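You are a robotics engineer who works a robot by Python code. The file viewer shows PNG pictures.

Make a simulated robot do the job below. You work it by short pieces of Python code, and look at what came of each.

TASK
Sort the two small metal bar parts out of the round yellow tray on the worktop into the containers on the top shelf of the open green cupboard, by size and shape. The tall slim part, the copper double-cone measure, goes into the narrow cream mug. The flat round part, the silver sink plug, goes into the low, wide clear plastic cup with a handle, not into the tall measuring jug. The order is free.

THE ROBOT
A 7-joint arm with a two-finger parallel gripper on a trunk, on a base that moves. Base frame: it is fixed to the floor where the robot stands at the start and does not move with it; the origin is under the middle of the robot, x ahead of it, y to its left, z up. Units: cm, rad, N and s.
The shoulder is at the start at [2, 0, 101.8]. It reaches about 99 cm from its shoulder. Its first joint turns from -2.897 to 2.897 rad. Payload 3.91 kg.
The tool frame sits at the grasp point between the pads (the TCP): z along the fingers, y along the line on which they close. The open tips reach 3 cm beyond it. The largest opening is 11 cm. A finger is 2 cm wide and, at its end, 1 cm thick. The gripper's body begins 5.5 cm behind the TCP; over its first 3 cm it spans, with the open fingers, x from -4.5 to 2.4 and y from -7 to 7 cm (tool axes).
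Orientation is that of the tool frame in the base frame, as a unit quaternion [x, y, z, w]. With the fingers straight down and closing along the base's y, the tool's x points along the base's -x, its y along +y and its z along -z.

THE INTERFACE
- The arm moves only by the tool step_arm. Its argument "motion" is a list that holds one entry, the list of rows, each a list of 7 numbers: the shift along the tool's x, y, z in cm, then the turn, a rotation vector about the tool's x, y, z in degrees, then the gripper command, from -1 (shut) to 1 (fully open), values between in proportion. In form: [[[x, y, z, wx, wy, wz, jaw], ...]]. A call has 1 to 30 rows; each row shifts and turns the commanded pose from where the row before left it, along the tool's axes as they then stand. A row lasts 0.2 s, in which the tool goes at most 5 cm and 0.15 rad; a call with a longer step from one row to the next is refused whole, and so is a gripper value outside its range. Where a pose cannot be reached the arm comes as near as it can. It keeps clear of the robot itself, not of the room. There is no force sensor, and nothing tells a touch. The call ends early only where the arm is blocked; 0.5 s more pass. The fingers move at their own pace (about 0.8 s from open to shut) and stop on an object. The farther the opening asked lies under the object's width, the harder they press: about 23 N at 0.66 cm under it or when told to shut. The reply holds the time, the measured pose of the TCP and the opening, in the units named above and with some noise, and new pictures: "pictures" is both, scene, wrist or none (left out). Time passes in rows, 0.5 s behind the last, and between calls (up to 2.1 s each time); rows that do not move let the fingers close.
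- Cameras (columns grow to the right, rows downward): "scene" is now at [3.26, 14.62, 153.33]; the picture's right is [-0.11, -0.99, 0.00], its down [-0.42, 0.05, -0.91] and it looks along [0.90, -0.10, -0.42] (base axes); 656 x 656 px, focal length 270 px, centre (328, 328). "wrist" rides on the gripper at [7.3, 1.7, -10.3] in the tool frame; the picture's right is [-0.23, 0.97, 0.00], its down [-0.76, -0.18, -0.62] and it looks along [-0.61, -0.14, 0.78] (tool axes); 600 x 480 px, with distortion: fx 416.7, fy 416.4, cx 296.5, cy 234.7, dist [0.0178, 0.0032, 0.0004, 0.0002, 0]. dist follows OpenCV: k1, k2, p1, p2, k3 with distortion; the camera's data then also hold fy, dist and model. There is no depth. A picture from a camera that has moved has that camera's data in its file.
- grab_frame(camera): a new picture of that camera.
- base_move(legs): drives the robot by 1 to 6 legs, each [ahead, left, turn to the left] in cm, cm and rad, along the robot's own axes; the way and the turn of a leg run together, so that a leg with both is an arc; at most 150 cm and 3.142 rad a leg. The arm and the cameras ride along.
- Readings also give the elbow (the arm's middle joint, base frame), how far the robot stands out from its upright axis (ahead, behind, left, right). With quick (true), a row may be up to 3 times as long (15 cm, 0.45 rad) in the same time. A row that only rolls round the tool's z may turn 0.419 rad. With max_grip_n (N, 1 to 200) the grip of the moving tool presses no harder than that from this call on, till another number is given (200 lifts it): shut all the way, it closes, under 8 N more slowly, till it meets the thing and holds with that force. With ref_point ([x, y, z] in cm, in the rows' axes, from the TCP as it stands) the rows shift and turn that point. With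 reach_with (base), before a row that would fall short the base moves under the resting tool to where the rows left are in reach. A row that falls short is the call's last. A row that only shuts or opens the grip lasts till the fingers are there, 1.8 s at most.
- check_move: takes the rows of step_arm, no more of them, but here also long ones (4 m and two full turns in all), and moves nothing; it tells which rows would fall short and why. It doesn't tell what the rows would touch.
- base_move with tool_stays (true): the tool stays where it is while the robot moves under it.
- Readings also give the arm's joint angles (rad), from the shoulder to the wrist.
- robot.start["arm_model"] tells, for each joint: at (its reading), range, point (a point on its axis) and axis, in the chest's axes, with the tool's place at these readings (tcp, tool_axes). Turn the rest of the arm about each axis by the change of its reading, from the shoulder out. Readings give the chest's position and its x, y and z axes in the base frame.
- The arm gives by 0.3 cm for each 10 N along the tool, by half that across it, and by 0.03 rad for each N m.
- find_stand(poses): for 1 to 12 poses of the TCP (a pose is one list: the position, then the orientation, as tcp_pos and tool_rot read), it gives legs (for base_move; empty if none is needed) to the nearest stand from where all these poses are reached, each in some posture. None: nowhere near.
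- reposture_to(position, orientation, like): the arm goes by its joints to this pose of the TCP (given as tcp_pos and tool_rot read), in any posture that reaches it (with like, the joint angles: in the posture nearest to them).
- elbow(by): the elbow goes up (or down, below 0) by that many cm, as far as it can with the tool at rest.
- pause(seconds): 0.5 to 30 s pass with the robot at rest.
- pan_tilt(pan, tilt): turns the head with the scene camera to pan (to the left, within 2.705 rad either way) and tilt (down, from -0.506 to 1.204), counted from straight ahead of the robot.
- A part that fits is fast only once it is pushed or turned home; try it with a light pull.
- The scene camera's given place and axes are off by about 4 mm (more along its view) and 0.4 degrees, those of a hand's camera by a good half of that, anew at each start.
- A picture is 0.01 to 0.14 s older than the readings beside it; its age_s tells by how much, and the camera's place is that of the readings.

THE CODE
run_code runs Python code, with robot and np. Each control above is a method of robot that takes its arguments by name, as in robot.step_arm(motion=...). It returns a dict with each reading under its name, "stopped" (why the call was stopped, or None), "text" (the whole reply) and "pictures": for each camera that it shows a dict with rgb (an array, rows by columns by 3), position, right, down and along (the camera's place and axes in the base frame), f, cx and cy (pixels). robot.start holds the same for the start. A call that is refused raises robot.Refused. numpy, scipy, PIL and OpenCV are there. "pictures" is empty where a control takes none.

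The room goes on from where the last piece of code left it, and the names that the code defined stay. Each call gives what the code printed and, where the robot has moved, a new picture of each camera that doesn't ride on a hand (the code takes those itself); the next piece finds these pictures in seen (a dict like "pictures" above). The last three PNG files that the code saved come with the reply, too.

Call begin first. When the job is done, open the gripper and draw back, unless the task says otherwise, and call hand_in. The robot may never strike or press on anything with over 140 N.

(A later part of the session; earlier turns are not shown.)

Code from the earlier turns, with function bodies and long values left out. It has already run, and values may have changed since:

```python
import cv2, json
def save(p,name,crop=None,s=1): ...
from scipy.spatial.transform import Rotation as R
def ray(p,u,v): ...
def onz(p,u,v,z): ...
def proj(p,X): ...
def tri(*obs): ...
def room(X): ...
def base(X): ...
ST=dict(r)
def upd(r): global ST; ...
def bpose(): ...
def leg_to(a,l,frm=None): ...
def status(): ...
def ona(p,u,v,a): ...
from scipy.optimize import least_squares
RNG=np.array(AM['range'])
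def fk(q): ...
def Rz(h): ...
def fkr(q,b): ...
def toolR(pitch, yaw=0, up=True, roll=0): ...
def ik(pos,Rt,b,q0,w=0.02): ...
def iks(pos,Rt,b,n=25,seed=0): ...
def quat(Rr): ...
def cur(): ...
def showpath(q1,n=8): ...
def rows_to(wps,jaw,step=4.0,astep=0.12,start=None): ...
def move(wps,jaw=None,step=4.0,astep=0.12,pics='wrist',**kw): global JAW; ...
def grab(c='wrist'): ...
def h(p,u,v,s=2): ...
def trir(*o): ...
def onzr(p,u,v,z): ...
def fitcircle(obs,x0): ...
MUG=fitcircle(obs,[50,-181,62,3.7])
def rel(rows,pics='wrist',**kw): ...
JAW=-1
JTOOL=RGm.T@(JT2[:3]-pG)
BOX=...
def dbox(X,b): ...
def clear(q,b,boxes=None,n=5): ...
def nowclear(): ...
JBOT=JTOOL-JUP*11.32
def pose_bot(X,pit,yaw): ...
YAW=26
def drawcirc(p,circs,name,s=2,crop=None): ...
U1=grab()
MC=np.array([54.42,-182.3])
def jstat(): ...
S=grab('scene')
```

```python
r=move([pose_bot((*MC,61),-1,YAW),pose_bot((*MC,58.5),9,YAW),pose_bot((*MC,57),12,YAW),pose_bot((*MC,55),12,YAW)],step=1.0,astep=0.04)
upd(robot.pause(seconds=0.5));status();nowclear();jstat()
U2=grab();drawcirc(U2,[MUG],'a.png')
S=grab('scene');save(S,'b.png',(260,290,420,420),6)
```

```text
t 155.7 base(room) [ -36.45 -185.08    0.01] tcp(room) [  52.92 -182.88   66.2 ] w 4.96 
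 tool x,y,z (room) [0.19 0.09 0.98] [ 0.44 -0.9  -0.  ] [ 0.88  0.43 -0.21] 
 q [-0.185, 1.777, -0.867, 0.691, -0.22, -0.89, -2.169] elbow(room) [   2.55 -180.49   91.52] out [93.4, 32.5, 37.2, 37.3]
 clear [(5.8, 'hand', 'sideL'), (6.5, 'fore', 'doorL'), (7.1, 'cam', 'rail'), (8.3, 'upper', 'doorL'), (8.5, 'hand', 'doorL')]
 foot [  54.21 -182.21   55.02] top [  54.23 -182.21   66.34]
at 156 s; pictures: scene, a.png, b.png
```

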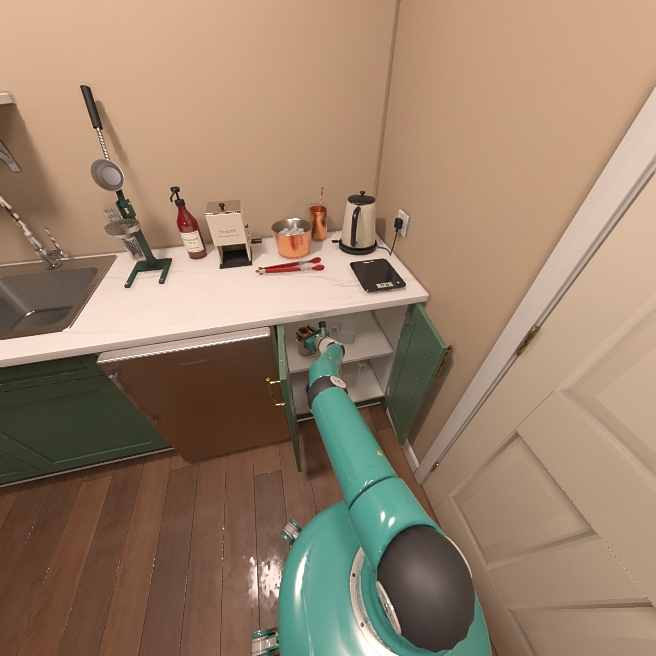

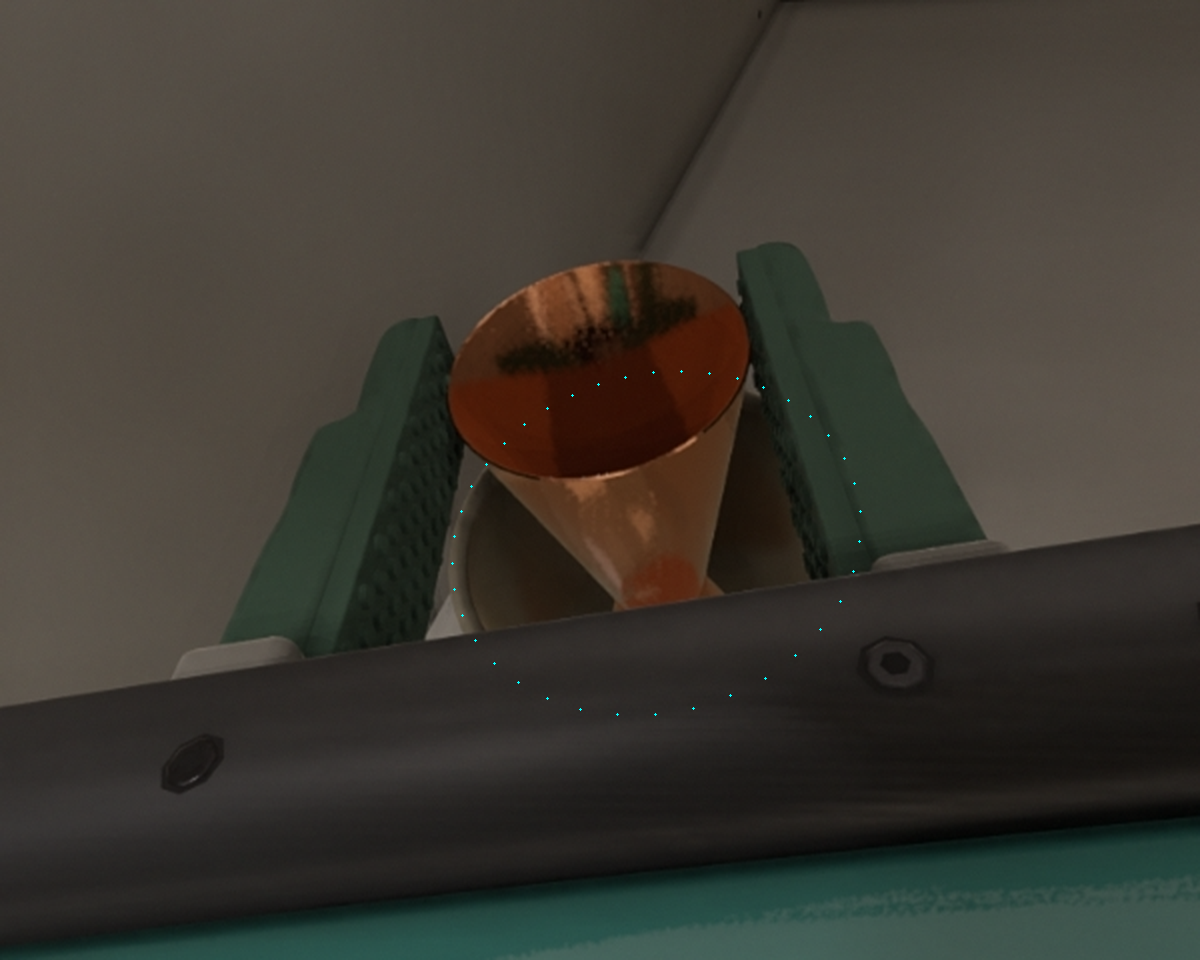

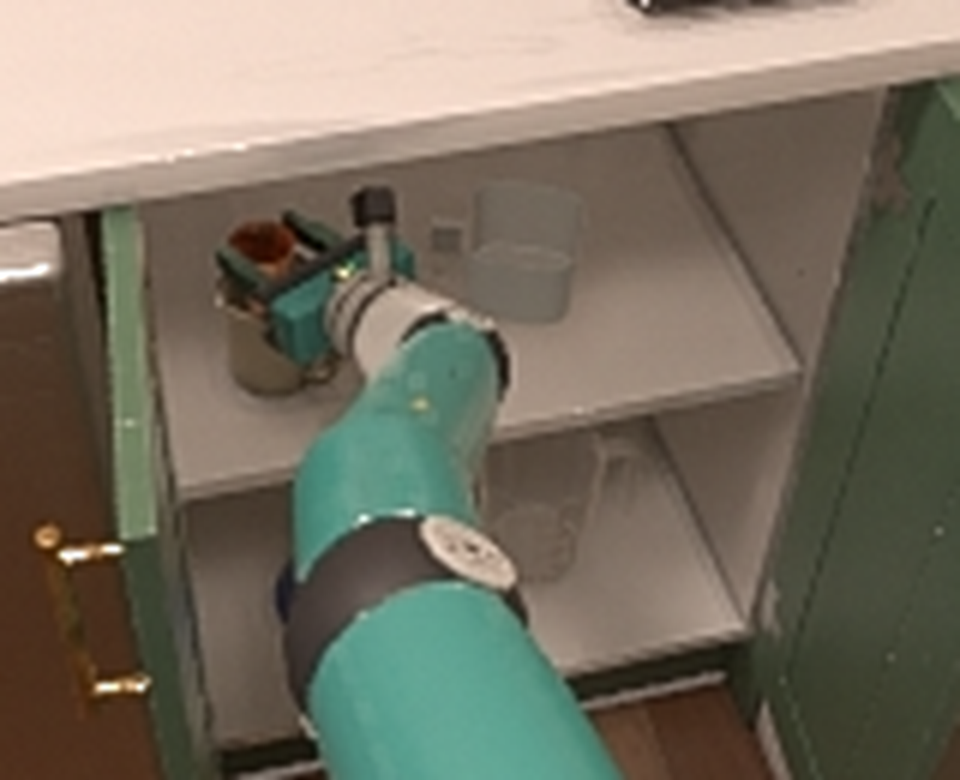

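```python
def shift(p0,p1,box,m=8):
    g0=cv2.cvtColor(p0['rgb'],cv2.COLOR_RGB2LAB)[...,1].astype(np.float32);g1=cv2.cvtColor(p1['rgb'],cv2.COLOR_RGB2LAB)[...,1].astype(np.float32)
    x0,y0,x1,y1=box;res=cv2.matchTemplate(g1[y0-m:y1+m,x0-m:x1+m],g0[y0:y1,x0:x1],cv2.TM_CCOEFF_NORMED)
    j,i=np.unravel_index(res.argmax(),res.shape)
    def sub(a,b,c): return 0.5*(a-c)/(a-2*b+c)
    dx=i-m+(sub(*res[j,i-1:i+2]) if 0<i<2*m else 0);dy=j-m+(sub(*res[j-1:j+2,i]) if 0<j<2*m else 0)
    return np.array([dx,dy])
def wrel(d,pics='wrist'):
    p,Rc=cur();return rel([[*(Rc.T@np.array(d,float)),0,0,0,JAW],[0,0,0,0,0,0,JAW]],pics=pics)
for dz in (0.6,0.4,0.3,0.3,0.3):
    r=wrel([0,0,-dz]);p,Rc=cur();sh=shift(U2,r['pictures']['wrist'],(220,122,380,245));print('foot',p+Rc@JBOT,'shift',sh,ST['width'],Rc[:,2])
    if np.linalg.norm(sh)>0.8: break
drawcirc(r['pictures']['wrist'],[MUG],'a.png')
```

```text
foot [  54.25 -182.15   54.28] shift [-0.02 -0.06] 4.96 [ 0.88  0.43 -0.21]
foot [  54.34 -182.16   53.97] shift [-0.05 -0.07] 4.96 [ 0.88  0.43 -0.21]
foot [  54.35 -182.22   53.68] shift [-0.06 -0.07] 4.96 [ 0.88  0.43 -0.21]
foot [  54.27 -182.31   53.46] shift [-0.04  0.04] 4.96 [ 0.88  0.43 -0.21]
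foot [  54.35 -182.15   53.45] shift [-0.21 -0.03] 4.96 [ 0.88  0.43 -0.2 ]
at 159 s; pictures: scene, a.png
```

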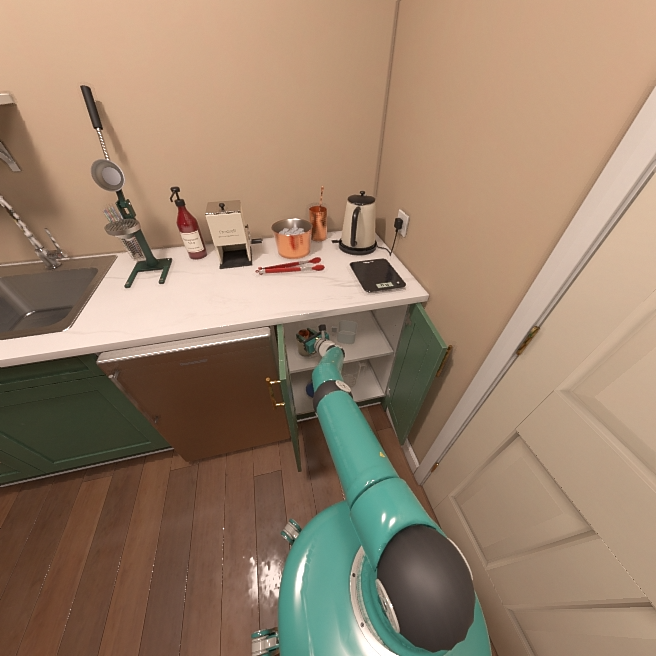

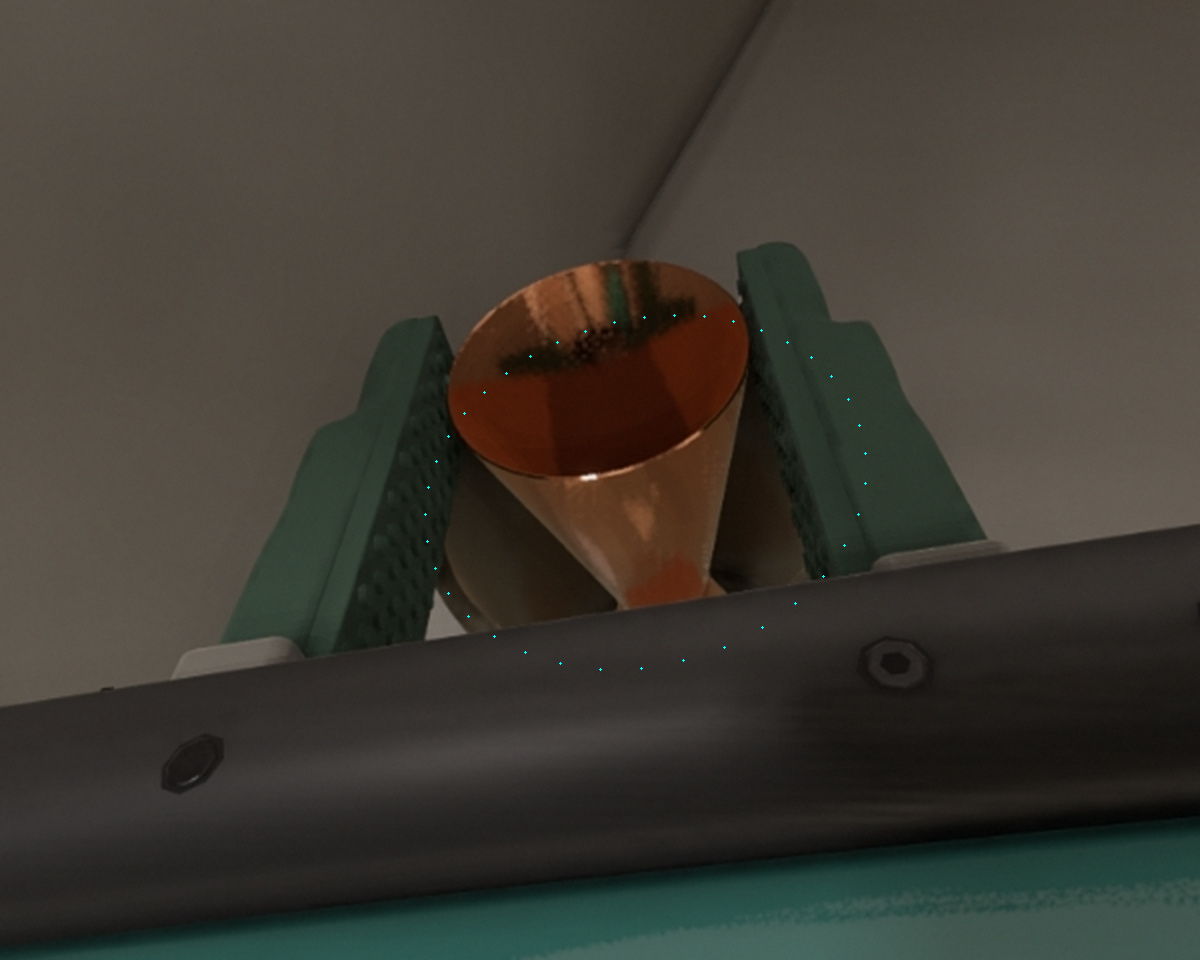

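```python
r=rel([[0,0,0,0,0,0,0.05],[0,0,0,0,0,0,0.3],[0,0,0,0,0,0,0.3]]);JAW=0.3;status();save(r['pictures']['wrist'],'a.png',s=1.5)
p,Rc=cur()
r=move([(p+[0,0,1.0],None),(p-Rc[:,2]*7+[0,0,3],None)],step=1.2);status();nowclear()
U3=grab();drawcirc(U3,[MUG],'b.png')
```

```text
t 159.7 base(room) [ -36.45 -185.08    0.01] tcp(room) [  53.   -182.96   64.4 ] w 7.17 
 tool x,y,z (room) [0.19 0.09 0.98] [ 0.44 -0.9  -0.  ] [ 0.88  0.43 -0.21] 
 q [-0.15, 1.826, -0.866, 0.602, -0.213, -0.857, -2.182] elbow(room) [   1.97 -181.99   89.59] out [93.8, 32.5, 37.2, 37.3]
t 161.7 base(room) [ -36.45 -185.08    0.01] tcp(room) [  46.69 -185.99   68.76] w 7.17 
 tool x,y,z (room) [0.19 0.09 0.98] [ 0.44 -0.9  -0.  ] [ 0.88  0.43 -0.21] 
 q [-0.319, 1.63, -0.866, 1.155, -0.216, -1.157, -2.204] elbow(room) [   2.96 -175.64   97.2 ] out [87.5, 32.5, 37.2, 37.3]
 clear [(4.4, 'cam', 'rail'), (4.6, 'fore', 'doorL'), (6.4, 'cam', 'top'), (8.3, 'upper', 'doorL'), (8.8, 'hand', 'sideL')]
at 162 s; pictures: scene, a.png, b.png
```

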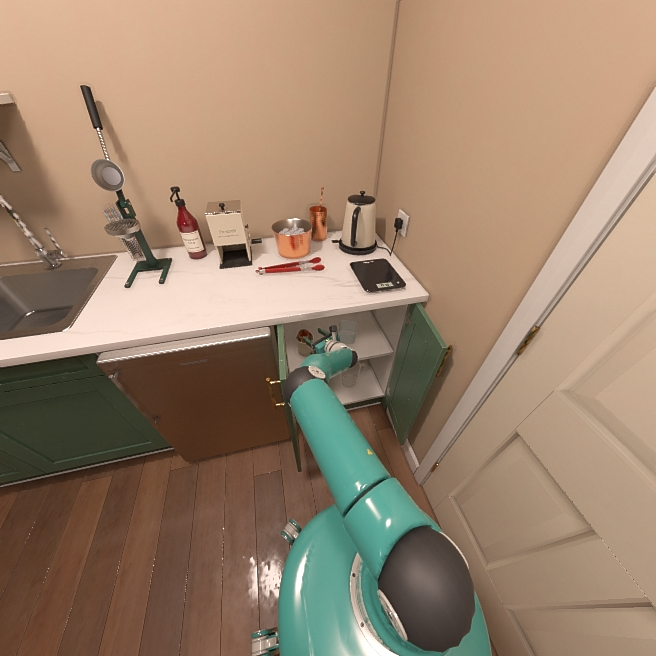

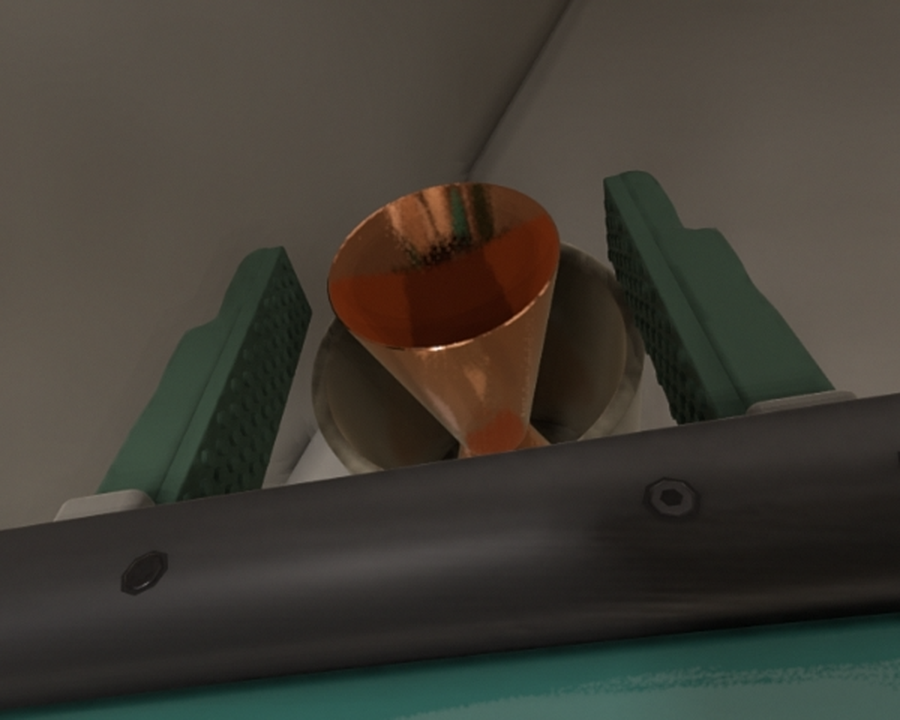

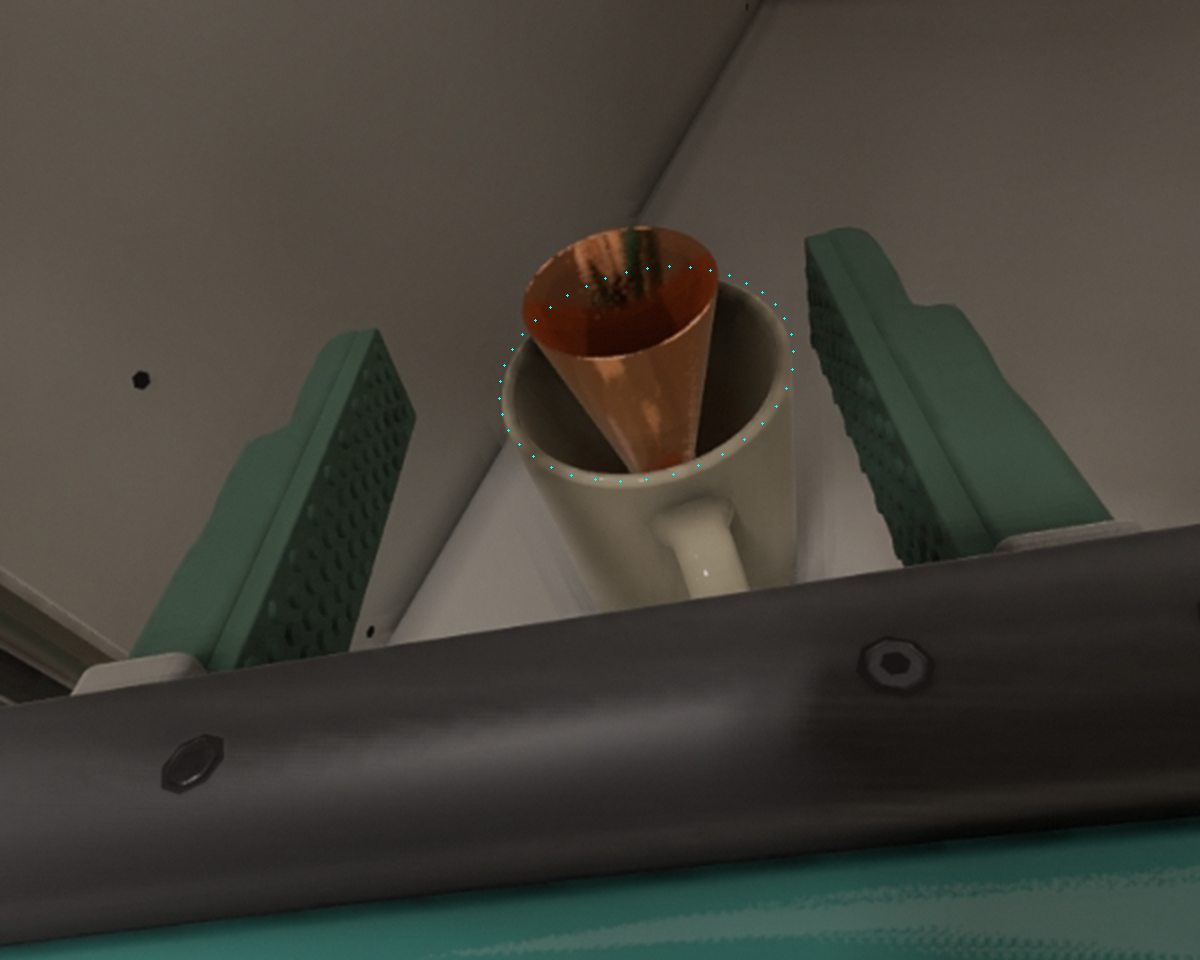

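```python
r=move([((43,-192,69),toolR(12,15)),((44,-199,68),toolR(10,-12))],jaw=1,step=2,astep=0.08);status();nowclear();C0=grab();save(C0,'a.png',s=2)
r=move([((47,-208,67.5),toolR(10,10))],step=2,astep=0.08);status();nowclear();C1=grab();save(C1,'b.png',s=2)
r=move([((51.5,-203.5,67.5),toolR(20,-5))],step=2,astep=0.08);status();nowclear();C2=grab();save(C2,'c.png',s=2)
```

```text
t 164.2 base(room) [ -36.45 -185.08    0.01] tcp(room) [  44.1  -198.93   67.61] w 10.97 
 tool x,y,z (room) [ 0.17 -0.04  0.99] [-0.2  -0.98 -0.  ] [ 0.96 -0.2  -0.17] 
 q [-0.342, 1.595, -0.787, 1.311, 0.367, -0.827, -2.478] elbow(room) [   2.38 -174.4    98.15] out [84.4, 32.5, 37.2, 37.3]
 clear [(4.6, 'fore', 'doorL'), (7.8, 'cam', 'rail'), (8.5, 'cam', 'top'), (8.9, 'upper', 'doorL'), (11.8, 'hand', 'shelf')]
t 165.8 base(room) [ -36.45 -185.08    0.01] tcp(room) [  47.   -208.1    67.62] w 10.97 
 tool x,y,z (room) [0.17 0.03 0.98] [ 0.16 -0.99  0.  ] [ 0.97  0.16 -0.17] 
 q [0.005, 1.731, -0.922, 0.93, -0.124, -1.049, -2.18] elbow(room) [   3.17 -187.79   93.2 ] out [86.9, 32.5, 37.2, 37.3]
 clear [(5.9, 'hand', 'sideR'), (6.1, 'cam', 'rail'), (7.0, 'fore', 'sideR'), (7.0, 'wrist', 'sideR'), (7.8, 'cam', 'top')]
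t 167.0 base(room) [ -36.45 -185.08    0.01] tcp(room) [  51.33 -203.3    67.52] w 10.97 
 tool x,y,z (room) [ 0.34 -0.03  0.94] [-0.09 -1.    0.  ] [ 0.94 -0.08 -0.34] 
 q [-0.127, 1.667, -0.888, 0.913, -0.119, -0.588, -2.117] elbow(room) [   3.72 -182.76   95.83] out [90.9, 32.5, 37.2, 37.3]
 clear [(4.4, 'cam', 'rail'), (6.4, 'cam', 'top'), (8.9, 'wrist', 'rail'), (9.3, 'fore', 'rail'), (9.3, 'fore', 'top')]
at 167 s; pictures: scene, a.png, b.png, c.png
```

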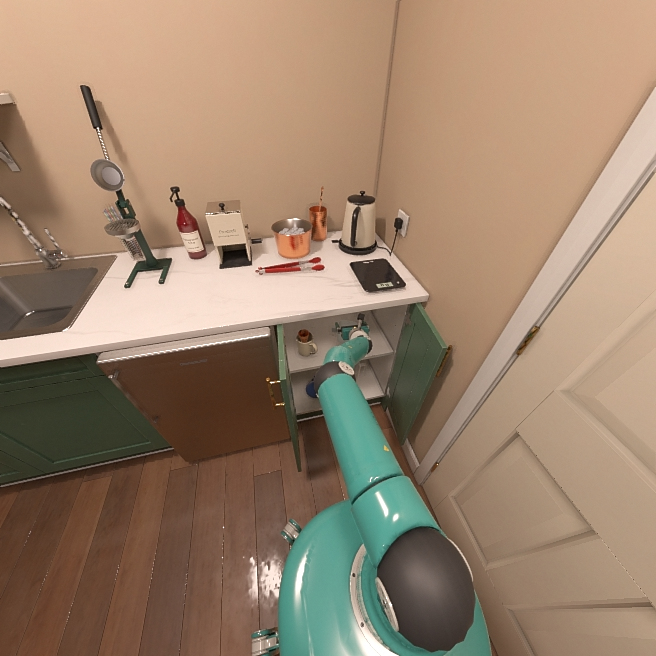

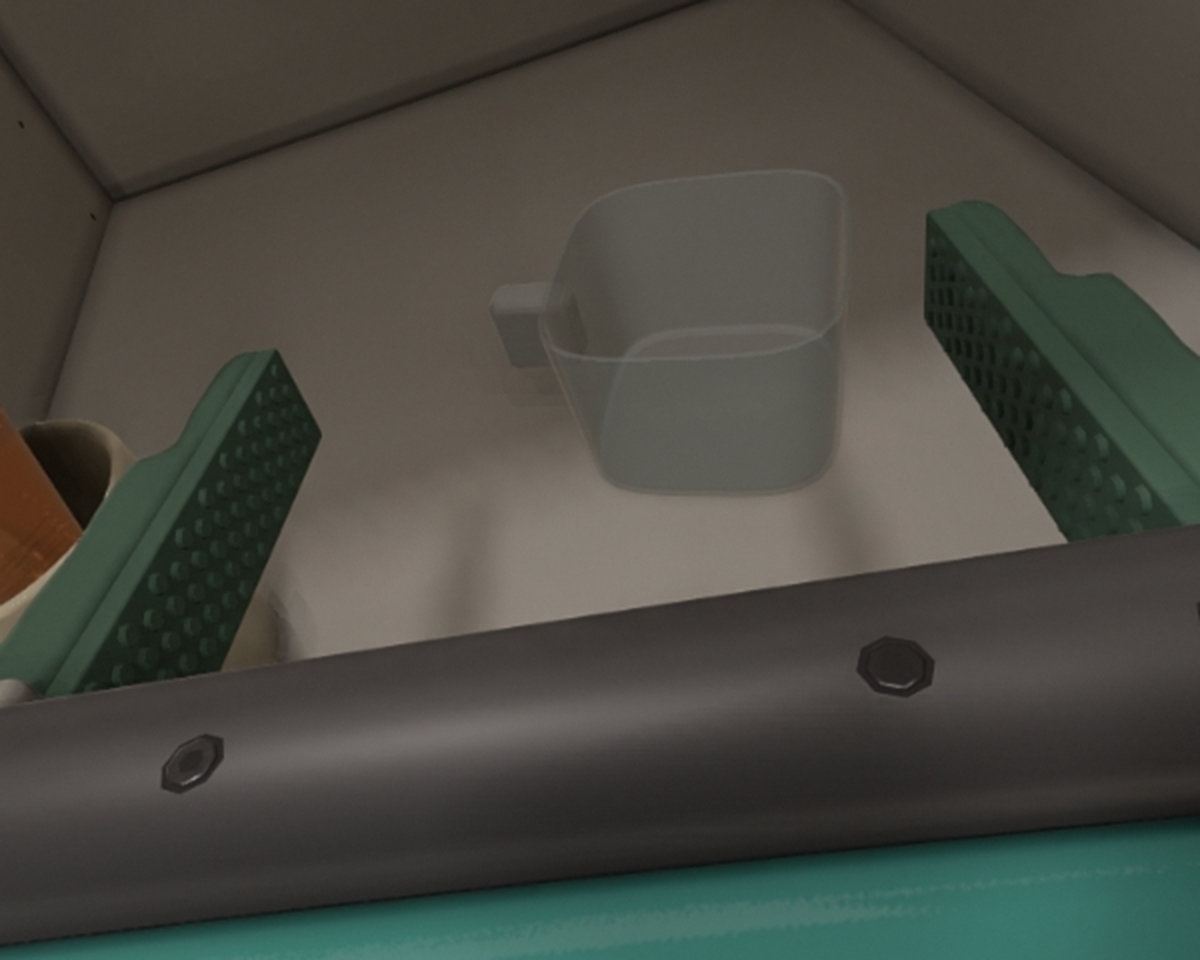

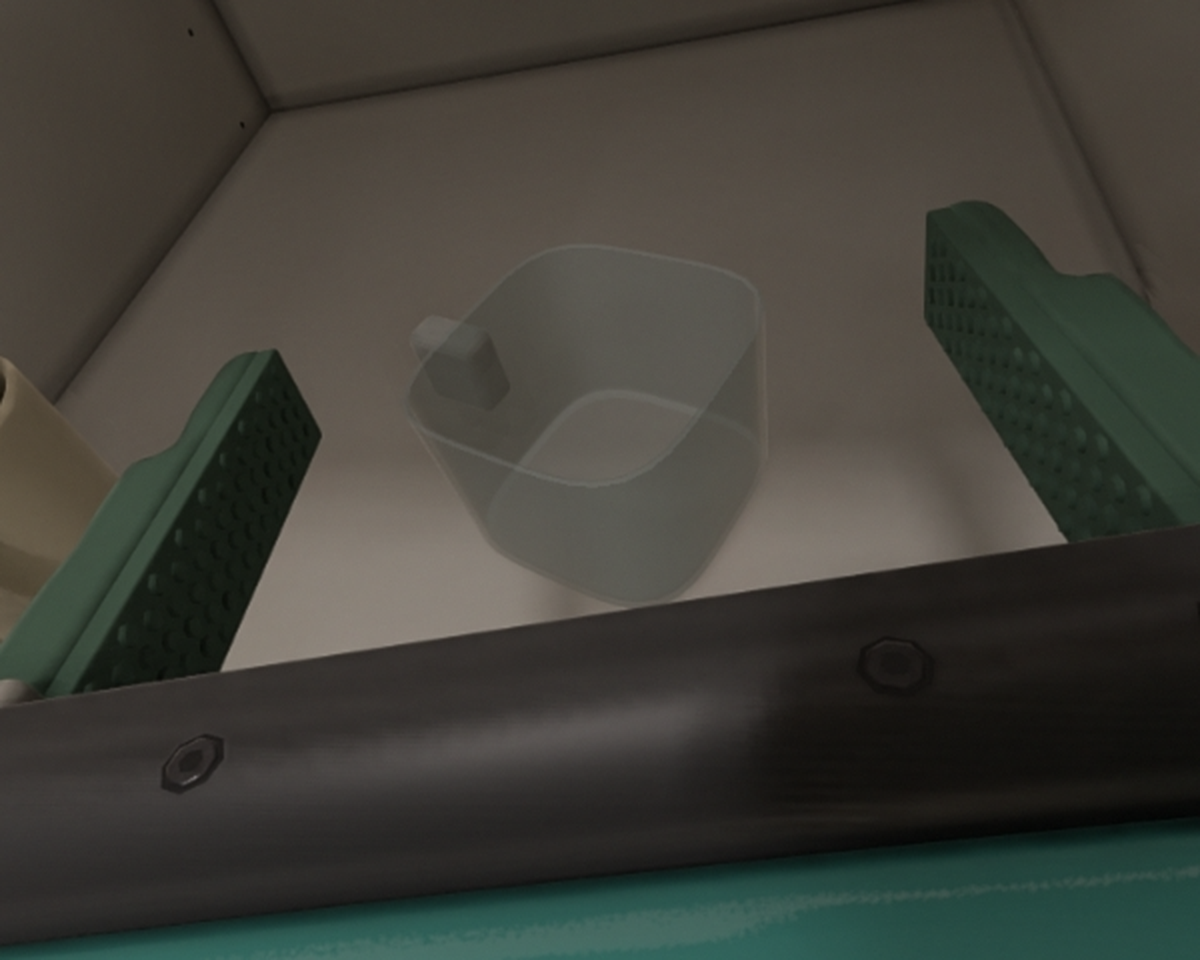

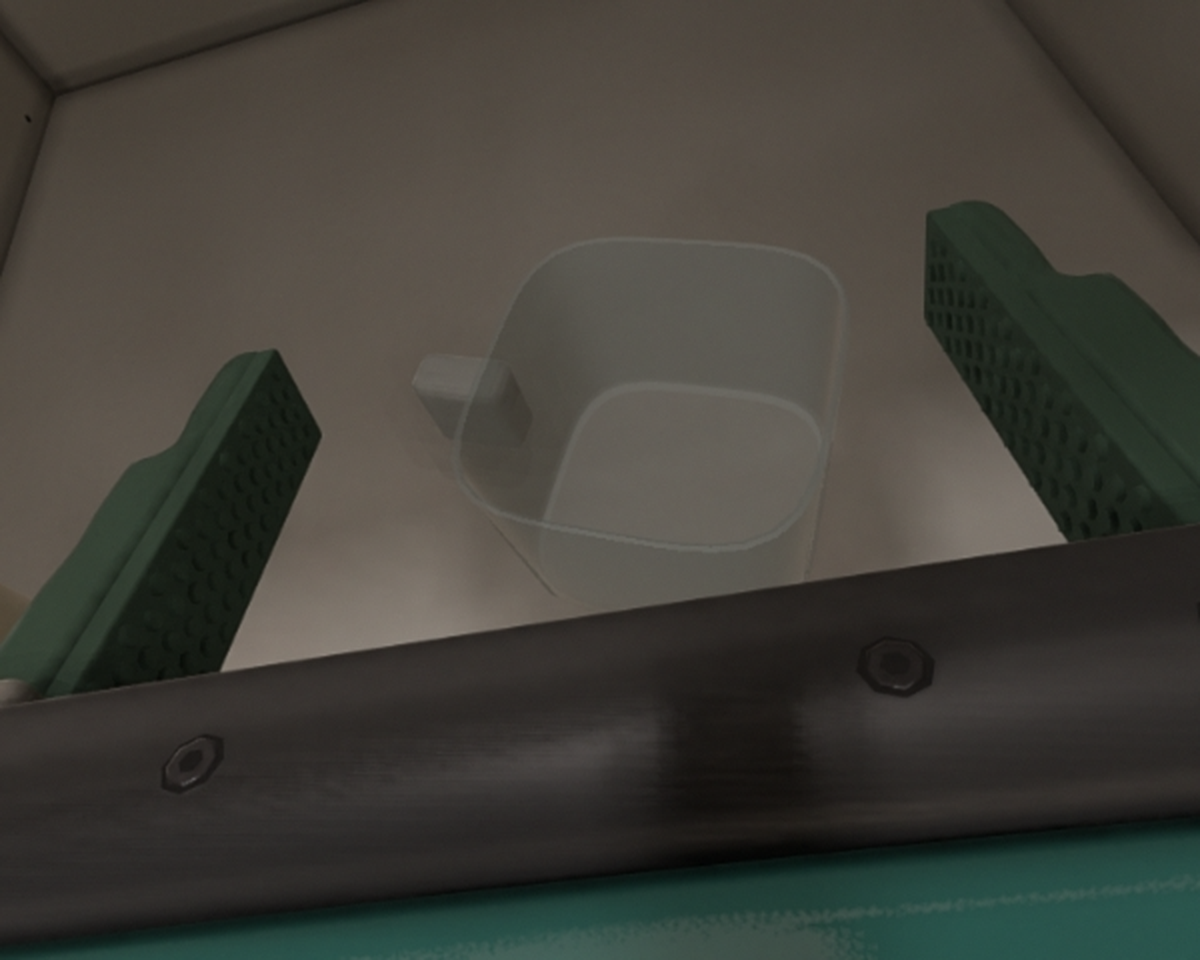

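```python
def sd(X,x):
    c,s=np.cos(x[5]),np.sin(x[5]);d=X[:2]-x[:2];u=np.abs([c*d[0]+s*d[1],-s*d[0]+c*d[1]])
    q=u-np.array([x[3],x[4]])+x[6];return np.linalg.norm(np.maximum(q,0))+min(max(q),0)-x[6]
def fitsq(obs,x0):
    s=least_squares(lambda x:[sd(onzr(p,u,v,x[2]),x) for p,u,v in obs],x0);print('res',s.fun);return s.x
def sqpts(x,n=60):
    P=[]
    for k,(sx,sy) in enumerate([(1,1),(-1,1),(-1,-1),(1,-1)]):
        for t in np.linspace(0,np.pi/2,7)+k*np.pi/2: P.append([sx*(x[3]-x[6])+x[6]*np.cos(t),sy*(x[4]-x[6])+x[6]*np.sin(t),0])
    P=np.array(P+P[:1]);d=np.r_[0,np.cumsum(np.linalg.norm(np.diff(P,axis=0),axis=1))];t=np.linspace(0,d[-1],n)
    P=np.c_[[np.interp(t,d,P[:,i]) for i in range(3)]].T
    return P@Rz(x[5]).T+x[:3]
obs=[h(C0,*a) for a in [(543,325),(560,352),(620,359),(700,357),(780,351),(830,329),(843,270),(843,200),(820,175),(780,171),(700,178),(620,190),(582,215),(560,265)]]+[h(C1,*a) for a in [(409,405),(435,436),(520,468),(590,486),(650,467),(700,414),(755,315),(745,280),(680,260),(580,245),(530,260),(465,322)]]+[h(C2,*a) for a in [(458,460),(490,507),(560,527),(700,548),(780,533),(820,460),(840,320),(825,268),(760,246),(620,238),(550,256),(500,330)]]
CR=fitsq(obs,[59,-204.5,59.5,4.7,4.7,-0.45,2.]);print('rim',CR,np.degrees(CR[5]))
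obs=[h(C0,*a) for a in [(640,345),(690,329),(780,327),(615,385),(620,487),(700,493),(790,487),(830,460)]]+[h(C1,*a) for a in [(610,393),(570,408),(530,452),(700,414),(750,440),(490,530),(560,582),(690,585),(745,505)]]+[h(C2,*a) for a in [(640,385),(595,402),(570,455),(545,535),(720,392),(790,407),(823,450)]]
CB=fitsq(obs,[59,-204.5,53,4.2,4.2,-0.45,2.]);print('floor',CB,np.degrees(CB[5]))
drawcirc(C2,[sqpts(CR),sqpts(CB)],'a.png')
```

```text
res [-0.02 -0.   -0.05  0.02  0.02  0.1  -0.06 -0.05 -0.01 -0.09  0.02  0.02
 -0.05  0.02 -0.05 -0.04  0.02  0.03  0.    0.1  -0.16 -0.05  0.05  0.07
  0.04  0.04 -0.04 -0.09  0.01 -0.02  0.12  0.05 -0.05  0.01 -0.04  0.05
  0.    0.04]
rim [  58.36 -204.3    59.77    4.93    4.83   -0.44    2.5 ] -25.049650569185204
res [ 0.02  0.09 -0.06  0.02  0.14 -0.   -0.1  -0.02  0.04  0.04  0.06 -0.05
 -0.1  -0.04  0.02  0.05  0.12  0.03  0.1  -0.11 -0.17  0.01 -0.05 -0.02]
floor [  58.14 -204.27   52.96    4.51    4.48   -0.45    2.57] -25.71214414142928
at 167 s; pictures: a.png
```

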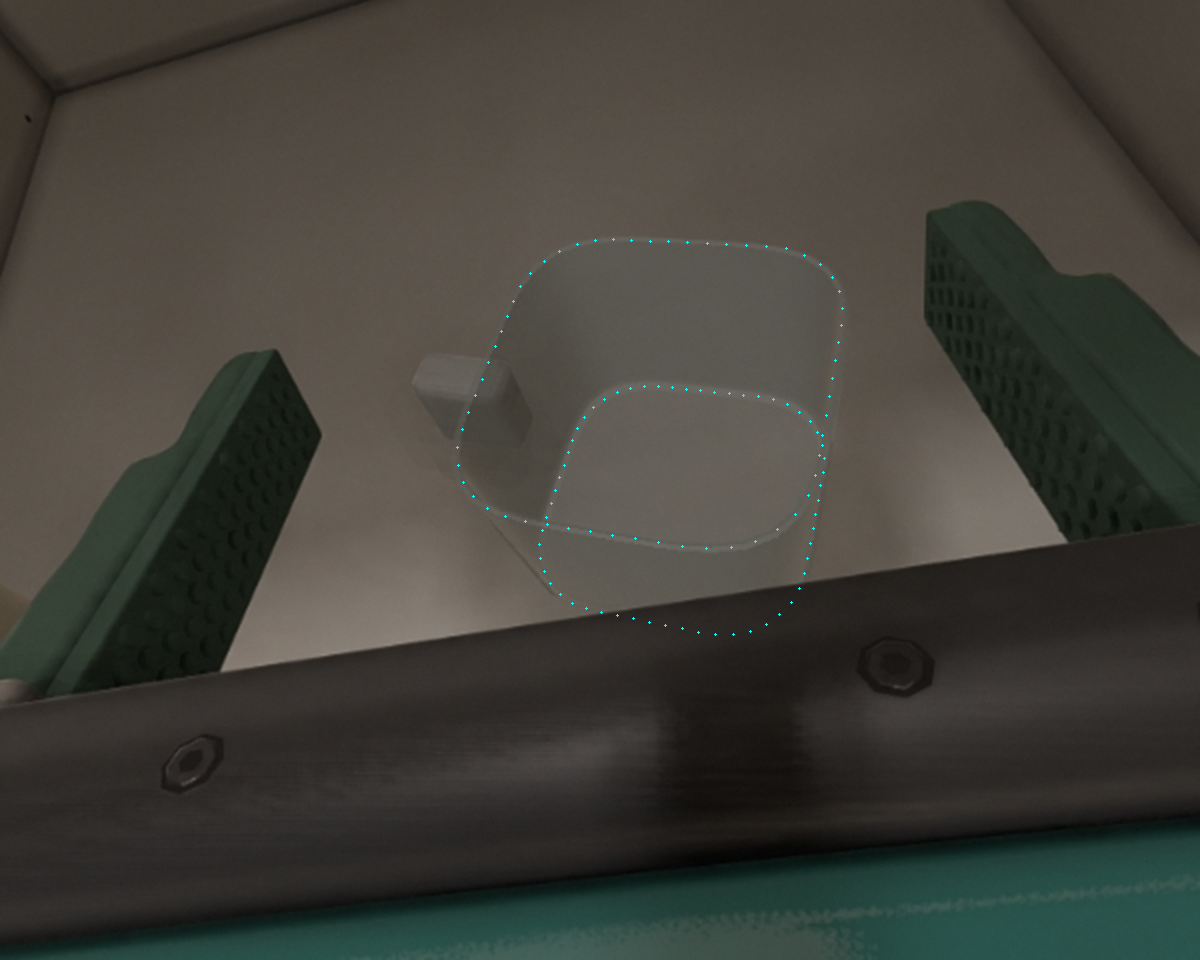

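```python
r=move([((28,-199,70),toolR(12,0))],step=3,pics=None);status()
def clear(q,b,boxes=None,n=5):
    t,Rt,P=fkr(q,b);s=np.linspace(0,1,25)[:,None]
    hb=np.array([[x,y,z] for x in (-4.5,-1,2.4) for y in (-7,0,7) for z in (-5.5,-8.5,-11.5)])
    ax=(P[5]-P[4]);ax/=np.linalg.norm(ax);ua=(P[2]-P[1]);ua/=np.linalg.norm(ua)
    parts={'upper':(P[1]+ua*32*s,5.5),'elbow':(P[3]+(P[4]-ax*4-P[3])*s,5.8),'fore':(P[4]+(P[5]-P[4])*s,4.8-0.8*s[:,0]),'wrist':(P[5]+(t-Rt[:,2]*12-P[5])*s,4.3),'hand':(t+hb@Rt.T,0),'cam':((t+Rt@[8.0,1.9,-11.4])[None],2.6)}
    out=[]
    for k,(X,rr) in parts.items():
        for nb,bx in (boxes or BOX).items(): out.append((round(float(np.min(dbox(X,bx)-rr)),1),k,nb))
    return sorted(out)[:n]
def ik3(pos,Rt,b,q0,j3):
    def f(q):
        t,Rq,P=fkr(q,b)
        return np.r_[t-pos,30*R.from_matrix(Rq@Rt.T).as_rotvec(),5*(q[2]-j3),0.002*(q-q0)]
    s=least_squares(f,np.clip(q0,RNG[:,0]+.02,RNG[:,1]-.02),bounds=(RNG[:,0]+.01,RNG[:,1]-.01))
    return s.x,np.linalg.norm(s.fun[:6])
CC=np.array([58.3,-204.3]);CY=-25
u=np.array([np.cos(np.radians(CY)),np.sin(np.radians(CY))])
path=[((*(CC-u*12),64),33),((*(CC-u*5),64),33),((*CC,63.8),35),((*CC,60),42),((*(CC+u*.3),58),48),((*(CC+u*.4),55.3),55)]
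for ba in (-24,-21):
  for j3 in (0,0.6,1.2,1.6):
    q=np.array([0.4,1.4,j3,1.0,-1.2,0.5,0.5]);print('base',ba,'j3',j3)
    for X,pit in path:
        Rm=toolR(pit,CY,up=False);pos=np.array(X)-Rm[:,2]*2.4
        q,e=ik3(pos,Rm,(ba,-185,0),q,j3);print('  ',pit,round(e,2),q,clear(q,(ba,-185,0),n=2))
```

```text
t 169.1 base(room) [ -36.44 -185.08    0.01] tcp(room) [  27.99 -199.3    70.38] w 10.97 
 tool x,y,z (room) [0.21 0.   0.98] [-0. -1.  0.] [ 0.98 -0.   -0.21] 
 q [-0.461, 1.504, -0.831, 1.895, 0.108, -1.361, -2.272] elbow(room) [   1.18 -169.81  101.52] out [67.1, 32.5, 37.2, 37.3]
base -24 j3 0
   33 0.0 [ 0.12  1.16 -0.    1.67  0.42 -0.7  -0.15] [(5.9, 'fore', 'top'), (7.7, 'fore', 'rail')]
   33 0.0 [ 0.15  1.24 -0.    1.42  0.46 -0.55 -0.25] [(1.5, 'fore', 'top'), (2.9, 'fore', 'rail')]
   35 0.0 [ 0.18  1.32 -0.    1.2   0.59 -0.38 -0.41] [(-1.5, 'fore', 'top'), (-0.5, 'fore', 'rail')]
   42 0.0 [ 0.18  1.4  -0.    1.07  0.89 -0.24 -0.7 ] [(-1.3, 'fore', 'top'), (-0.4, 'fore', 'rail')]
   48 0.0 [ 0.19  1.46  0.    0.95  1.67 -0.16 -1.49] [(-1.6, 'fore', 'top'), (-0.9, 'fore', 'rail')]
   55 0.0 [ 0.2   1.56  0.    0.76  2.6  -0.27 -2.42] [(-1.0, 'fore', 'top'), (-0.7, 'fore', 'rail')]
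base -24 j3 0.6
   33 0.0 [ 0.61  1.31  0.6   1.67  0.39 -0.9  -0.75] [(7.2, 'fore', 'top'), (8.6, 'fore', 'rail')]
   33 0.0 [ 0.58  1.37  0.6   1.42  0.46 -0.74 -0.86] [(3.0, 'fore', 'top'), (4.0, 'fore', 'rail')]
   35 0.0 [ 0.53  1.43  0.6   1.2   0.61 -0.59 -1.03] [(0.1, 'fore', 'top'), (0.7, 'fore', 'rail')]
   42 0.0 [ 0.51  1.5   0.6   1.07  0.86 -0.5  -1.28] [(0.5, 'fore', 'top'), (0.9, 'fore', 'rail')]
   48 0.0 [ 0.48  1.55  0.6   0.95  1.2  -0.45 -1.61] [(0.2, 'fore', 'top'), (0.4, 'fore', 'rail')]
   55 0.0 [ 0.43  1.63  0.6   0.76  1.67 -0.46 -2.08] [(0.6, 'fore', 'top'), (0.7, 'fore', 'rail')]
base -24 j3 1.2
   33 0.56 [ 0.92  1.63  1.04  1.67 -2.85  1.04  1.87] [(7.7, 'elbow', 'wall'), (7.9, 'elbow', 'sideR')]
   33 0.1 [ 0.89  1.76  1.17  1.42 -2.85  0.91  1.68] [(5.6, 'wrist', 'rail'), (5.7, 'fore', 'rail')]
   35 0.0 [ 0.79  1.76  1.2   1.2  -2.73  0.79  1.56] [(3.2, 'fore', 'rail'), (3.8, 'fore', 'top')]
   42 0.0 [ 0.74  1.79  1.2   1.07 -2.53  0.74  1.41] [(3.9, 'fore', 'rail'), (4.5, 'fore', 'top')]
   48 0.0 [ 0.68  1.8   1.2   0.95 -2.32  0.71  1.23] [(3.3, 'fore', 'rail'), (3.9, 'fore', 'top')]
   55 0.0 [ 0.59  1.83  1.2   0.76 -2.04  0.7   0.98] [(3.3, 'fore', 'rail'), (3.9, 'fore', 'top')]
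base -24 j3 1.6
   33 1.39 [ 0.97  1.73  1.14  1.66 -2.85  1.06  1.72] [(6.8, 'elbow', 'sideR'), (7.0, 'elbow', 'wall')]
   33 1.0 [ 0.92  1.85  1.3   1.41 -2.85  0.94  1.51] [(4.8, 'wrist', 'rail'), (5.0, 'fore', 'rail')]
   35 0.3 [ 0.84  1.98  1.51  1.19 -2.85  0.86  1.28] [(4.1, 'fore', 'rail'), (4.5, 'wrist', 'rail')]
   42 0.0 [ 0.78  2.04  1.6   1.07 -2.75  0.85  1.12] [(5.6, 'fore', 'rail'), (6.4, 'wrist', 'rail')]
   48 0.0 [ 0.72  2.01  1.6   0.95 -2.57  0.84  1.01] [(5.2, 'fore', 'rail'), (6.5, 'fore', 'top')]
   55 0.0 [ 0.62  1.99  1.6   0.76 -2.35  0.82  0.85] [(5.1, 'fore', 'rail'), (6.2, 'fore', 'top')]
base -21 j3 0
   33 0.0 [ 0.12  1.13 -0.    1.77  0.38 -0.77 -0.11] [(5.2, 'fore', 'top'), (7.3, 'fore', 'rail')]
   33 0.0 [ 0.16  1.2  -0.    1.54  0.4  -0.62 -0.18] [(0.7, 'fore', 'top'), (2.3, 'fore', 'rail')]
   35 0.0 [ 0.19  1.27 -0.    1.33  0.48 -0.45 -0.29] [(-2.4, 'fore', 'top'), (-1.2, 'fore', 'rail')]
   42 0.0 [ 0.19  1.34 -0.    1.23  0.64 -0.3  -0.46] [(-2.5, 'fore', 'top'), (-1.4, 'fore', 'rail')]
   48 0.0 [ 0.2   1.38 -0.    1.12  1.08 -0.18 -0.9 ] [(-3.0, 'fore', 'top'), (-2.1, 'fore', 'rail')]
   55 0.0 [ 0.21  1.46  0.    0.97  2.27 -0.17 -2.09] [(-3.0, 'fore', 'top'), (-2.3, 'fore', 'rail')]
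base -21 j3 0.6
   33 0.0 [ 0.65  1.29  0.6   1.77  0.35 -0.95 -0.71] [(6.8, 'fore', 'top'), (8.3, 'fore', 'rail')]
   33 0.0 [ 0.62  1.34  0.6   1.54  0.4  -0.79 -0.81] [(2.4, 'fore', 'top'), (3.6, 'fore', 'rail')]
   35 0.0 [ 0.58  1.39  0.6   1.33  0.53 -0.65 -0.94] [(-0.6, 'fore', 'top'), (0.2, 'fore', 'rail')]
   42 0.0 [ 0.56  1.45  0.6   1.23  0.73 -0.55 -1.15] [(-0.4, 'fore', 'top'), (0.2, 'fore', 'rail')]
   48 0.0 [ 0.54  1.49  0.6   1.12  1.02 -0.48 -1.42] [(-0.9, 'fore', 'top'), (-0.4, 'fore', 'rail')]
   55 0.0 [ 0.5   1.56  0.6   0.97  1.43 -0.46 -1.83] [(-0.9, 'fore', 'top'), (-0.5, 'fore', 'rail')]
base -21 j3 1.2
   33 0.83 [ 0.94  1.57  0.98  1.77 -2.85  1.07  1.96] [(7.0, 'elbow', 'wall'), (8.1, 'elbow', 'sideR')]
   33 0.37 [ 0.93  1.7   1.11  1.54 -2.85  0.95  1.76] [(5.3, 'fore', 'rail'), (5.4, 'wrist', 'rail')]
   35 0.0 [ 0.88  1.77  1.2   1.33 -2.78  0.85  1.59] [(3.2, 'fore', 'rail'), (3.8, 'fore', 'top')]
   42 0.0 [ 0.83  1.79  1.2   1.23 -2.61  0.8   1.46] [(3.8, 'fore', 'rail'), (4.4, 'fore', 'top')]
   48 0.0 [ 0.78  1.8   1.2   1.12 -2.42  0.77  1.31] [(3.2, 'fore', 'rail'), (3.8, 'fore', 'top')]
   55 0.0 [ 0.71  1.82  1.2   0.97 -2.18  0.75  1.11] [(3.1, 'fore', 'rail'), (3.7, 'fore', 'top')]
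base -21 j3 1.6
   33 1.63 [ 1.    1.67  1.08  1.76 -2.85  1.09  1.8 ] [(5.9, 'elbow', 'wall'), (6.2, 'elbow', 'sideR')]
   33 1.25 [ 0.98  1.81  1.23  1.53 -2.85  0.98  1.58] [(4.5, 'wrist', 'rail'), (4.7, 'fore', 'rail')]
   35 0.55 [ 0.93  1.95  1.44  1.33 -2.85  0.91  1.33] [(3.8, 'fore', 'rail'), (4.3, 'wrist', 'rail')]
   42 0.05 [ 0.88  2.05  1.54  1.22 -2.78  0.91  1.16] [(5.6, 'fore', 'rail'), (6.3, 'wrist', 'rail')]
   48 0.02 [ 0.83  2.05  1.58  1.12 -2.64  0.91  1.04] [(5.5, 'fore', 'rail'), (6.7, 'wrist', 'rail')]
   55 0.0 [ 0.75  2.04  1.6   0.97 -2.46  0.91  0.92] [(5.6, 'fore', 'rail'), (6.5, 'cam', 'shelf')]
at 169 s; pictures: scene
```

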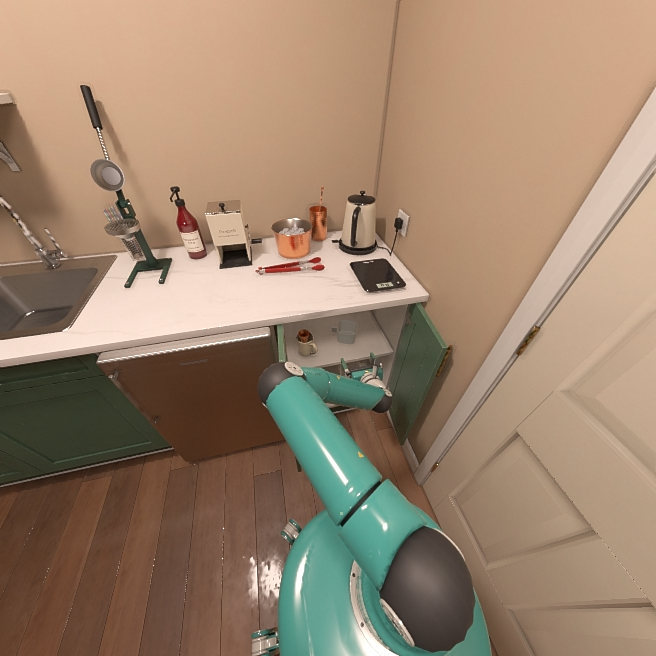

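```python
upd(robot.base_move(legs=[leg_to(-55,-183)]));status()
r=move([((2,-192,85),toolR(20,0)),((2,-185,105),toolR(30,0))],step=4,pics=None);status()
upd(robot.base_move(legs=[leg_to(-52,-100),leg_to(-50,-20,frm=np.array([-52,-100,bpose()[2]]))]));status()
b=bpose()
pos=np.array([b[0]+58,b[1],110.]);Rt=toolR(45,0)
q,e=ik3(pos,Rt,b,np.array([0.6,0.7,0.9,1.9,0.8,-0.5,1.5]),0.9);print(q,e);showpath(q)
```

```text
t 172.7 base(room) [ -55.04 -183.09    0.01] tcp(room) [   9.09 -197.21   70.35] w 10.97 
 tool x,y,z (room) [0.21 0.   0.98] [ 0. -1.  0.] [ 0.98  0.   -0.21] 
 q [-0.459, 1.506, -0.831, 1.894, 0.108, -1.363, -2.271] elbow(room) [ -17.8  -168.2   101.68] out [67.1, 31.9, 37.3, 37.2]
t 175.3 base(room) [ -55.04 -183.08    0.01] tcp(room) [   1.83 -185.05  105.4 ] w 10.97 
 tool x,y,z (room) [ 0.5  -0.    0.87] [-0. -1. -0.] [ 0.87 -0.   -0.5 ] 
 q [-1.353, 0.557, -1.642, 2.286, -1.031, -0.583, -1.805] elbow(room) [ -45.35 -164.43  134.59] out [59.9, 31.9, 37.3, 37.2]
t 196.4 base(room) [-48.44 -22.14  -0.01] tcp(room) [  7.93 -25.23 105.25] w 10.97 
 tool x,y,z (room) [ 0.5  -0.01  0.87] [-0.03 -1.   -0.  ] [ 0.87 -0.02 -0.5 ] 
 q [-1.351, 0.559, -1.641, 2.286, -1.026, -0.586, -1.806] elbow(room) [-38.21  -3.68 134.05] out [59.9, 33.4, 37.1, 37.2]
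[ 0.92 -0.01  0.91  2.06  0.14  0.29  2.99] 0.8762928568391245
tcp [  8.31 -25.35 105.36] cam [  2.99 -26.93 116.83] wr [ -9.45 -24.94 115.6 ] el [-38.1   -3.64 134.1 ]
tcp [  9.75 -28.37  99.14] cam [  2.45 -34.37 107.68] wr [ -7.03 -26.58 110.77] el [-33.52  -8.4  134.95]
tcp [ 10.32 -29.87  95.56] cam [ -0.75 -34.93  99.3 ] wr [ -5.56 -27.42 108.28] el [-31.44 -13.74 135.85]
tcp [ 10.7  -30.11  95.08] cam [ -1.95 -29.29  96.26] wr [ -4.56 -27.65 108.54] el [-31.7  -18.65 136.81]
tcp [ 10.98 -29.51  97.45] cam [  0.57 -22.81 100.46] wr [ -4.01 -27.49 111.29] el [-33.8  -22.31 137.79]
tcp [ 10.87 -28.2  101.75] cam [  4.6  -20.17 109.4 ] wr [ -4.08 -26.88 115.71] el [-36.96 -24.14 138.7 ]
tcp [ 10.19 -25.92 106.52] cam [  7.1  -21.69 118.13] wr [ -4.74 -25.44 120.55] el [-40.23 -23.95 139.39]
tcp [  9.11 -22.43 110.13] cam [  6.93 -24.31 122.54] wr [ -5.48 -22.86 124.52] el [-42.68 -21.98 139.76]
at 196 s; pictures: scene
```

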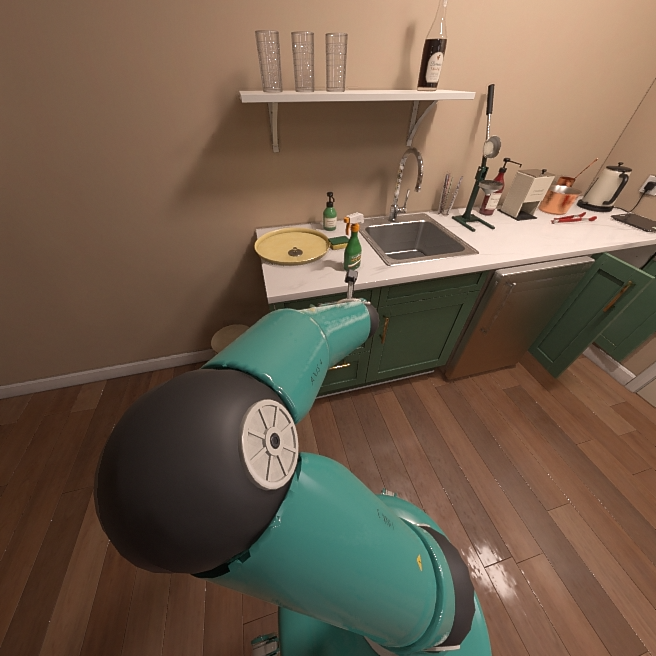

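```python
pos=np.array([b[0]+64,b[1]-3,106.]);Rt=toolR(30,0)
q,e=ik3(pos,Rt,b,np.array([1.2,0.7,1.5,2.1,1.0,-0.55,1.7]),1.45);print(q,e);showpath(q)
if e<0.05:
    r=upd(robot.reposture_to(position=base(pos).tolist(),orientation=quat(Rt),like=q.tolist()));status()
```

```text
[ 1.22  0.67  1.45  2.07  1.08 -0.51  1.59] 8.628334191364487e-08
tcp [  8.31 -25.35 105.36] cam [  2.99 -26.93 116.83] wr [ -9.45 -24.94 115.6 ] el [-38.1   -3.64 134.1 ]
tcp [ 10.88 -25.88  96.49] cam [  4.16 -31.93 105.46] wr [ -6.34 -25.18 107.59] el [-31.14  -6.13 132.87]
tcp [ 11.78 -26.16  88.46] cam [  1.8  -32.79  92.77] wr [ -4.9  -25.16 100.32] el [-25.6  -10.95 131.73]
tcp [ 11.99 -25.46  83.07] cam [ -0.58 -27.43  83.83] wr [ -4.26 -24.21  95.51] el [-22.17 -17.46 130.87]
tcp [ 12.63 -24.03  81.72] cam [  0.92 -19.2   83.09] wr [ -3.35 -22.67  94.49] el [-21.32 -24.85 130.39]
tcp [ 14.13 -22.92  85.2 ] cam [  6.26 -14.86  91.15] wr [ -1.91 -21.77  97.91] el [-23.23 -32.24 130.36]
tcp [ 15.71 -23.24  93.57] cam [ 10.92 -18.3  104.29] wr [ -0.92 -22.6  105.54] el [-27.83 -38.69 130.71]
tcp [ 15.56 -25.14 106.  ] cam [ 10.29 -26.84 117.47] wr [ -2.2  -25.14 116.25] el [-34.75 -43.28 131.34]
t 203.2 base(room) [-48.45 -22.17  -0.01] tcp(room) [ 15.71 -25.28 105.99] w 10.97 
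 tool x,y,z (room) [0.5  0.   0.87] [ 0. -1.  0.] [ 0.87  0.   -0.5 ] 
 q [1.211, 0.651, 1.429, 2.061, 1.08, -0.492, 1.593] elbow(room) [-34.91 -42.64 131.38] out [67.5, 33.4, 37.1, 37.2]
at 203 s; pictures: scene
```

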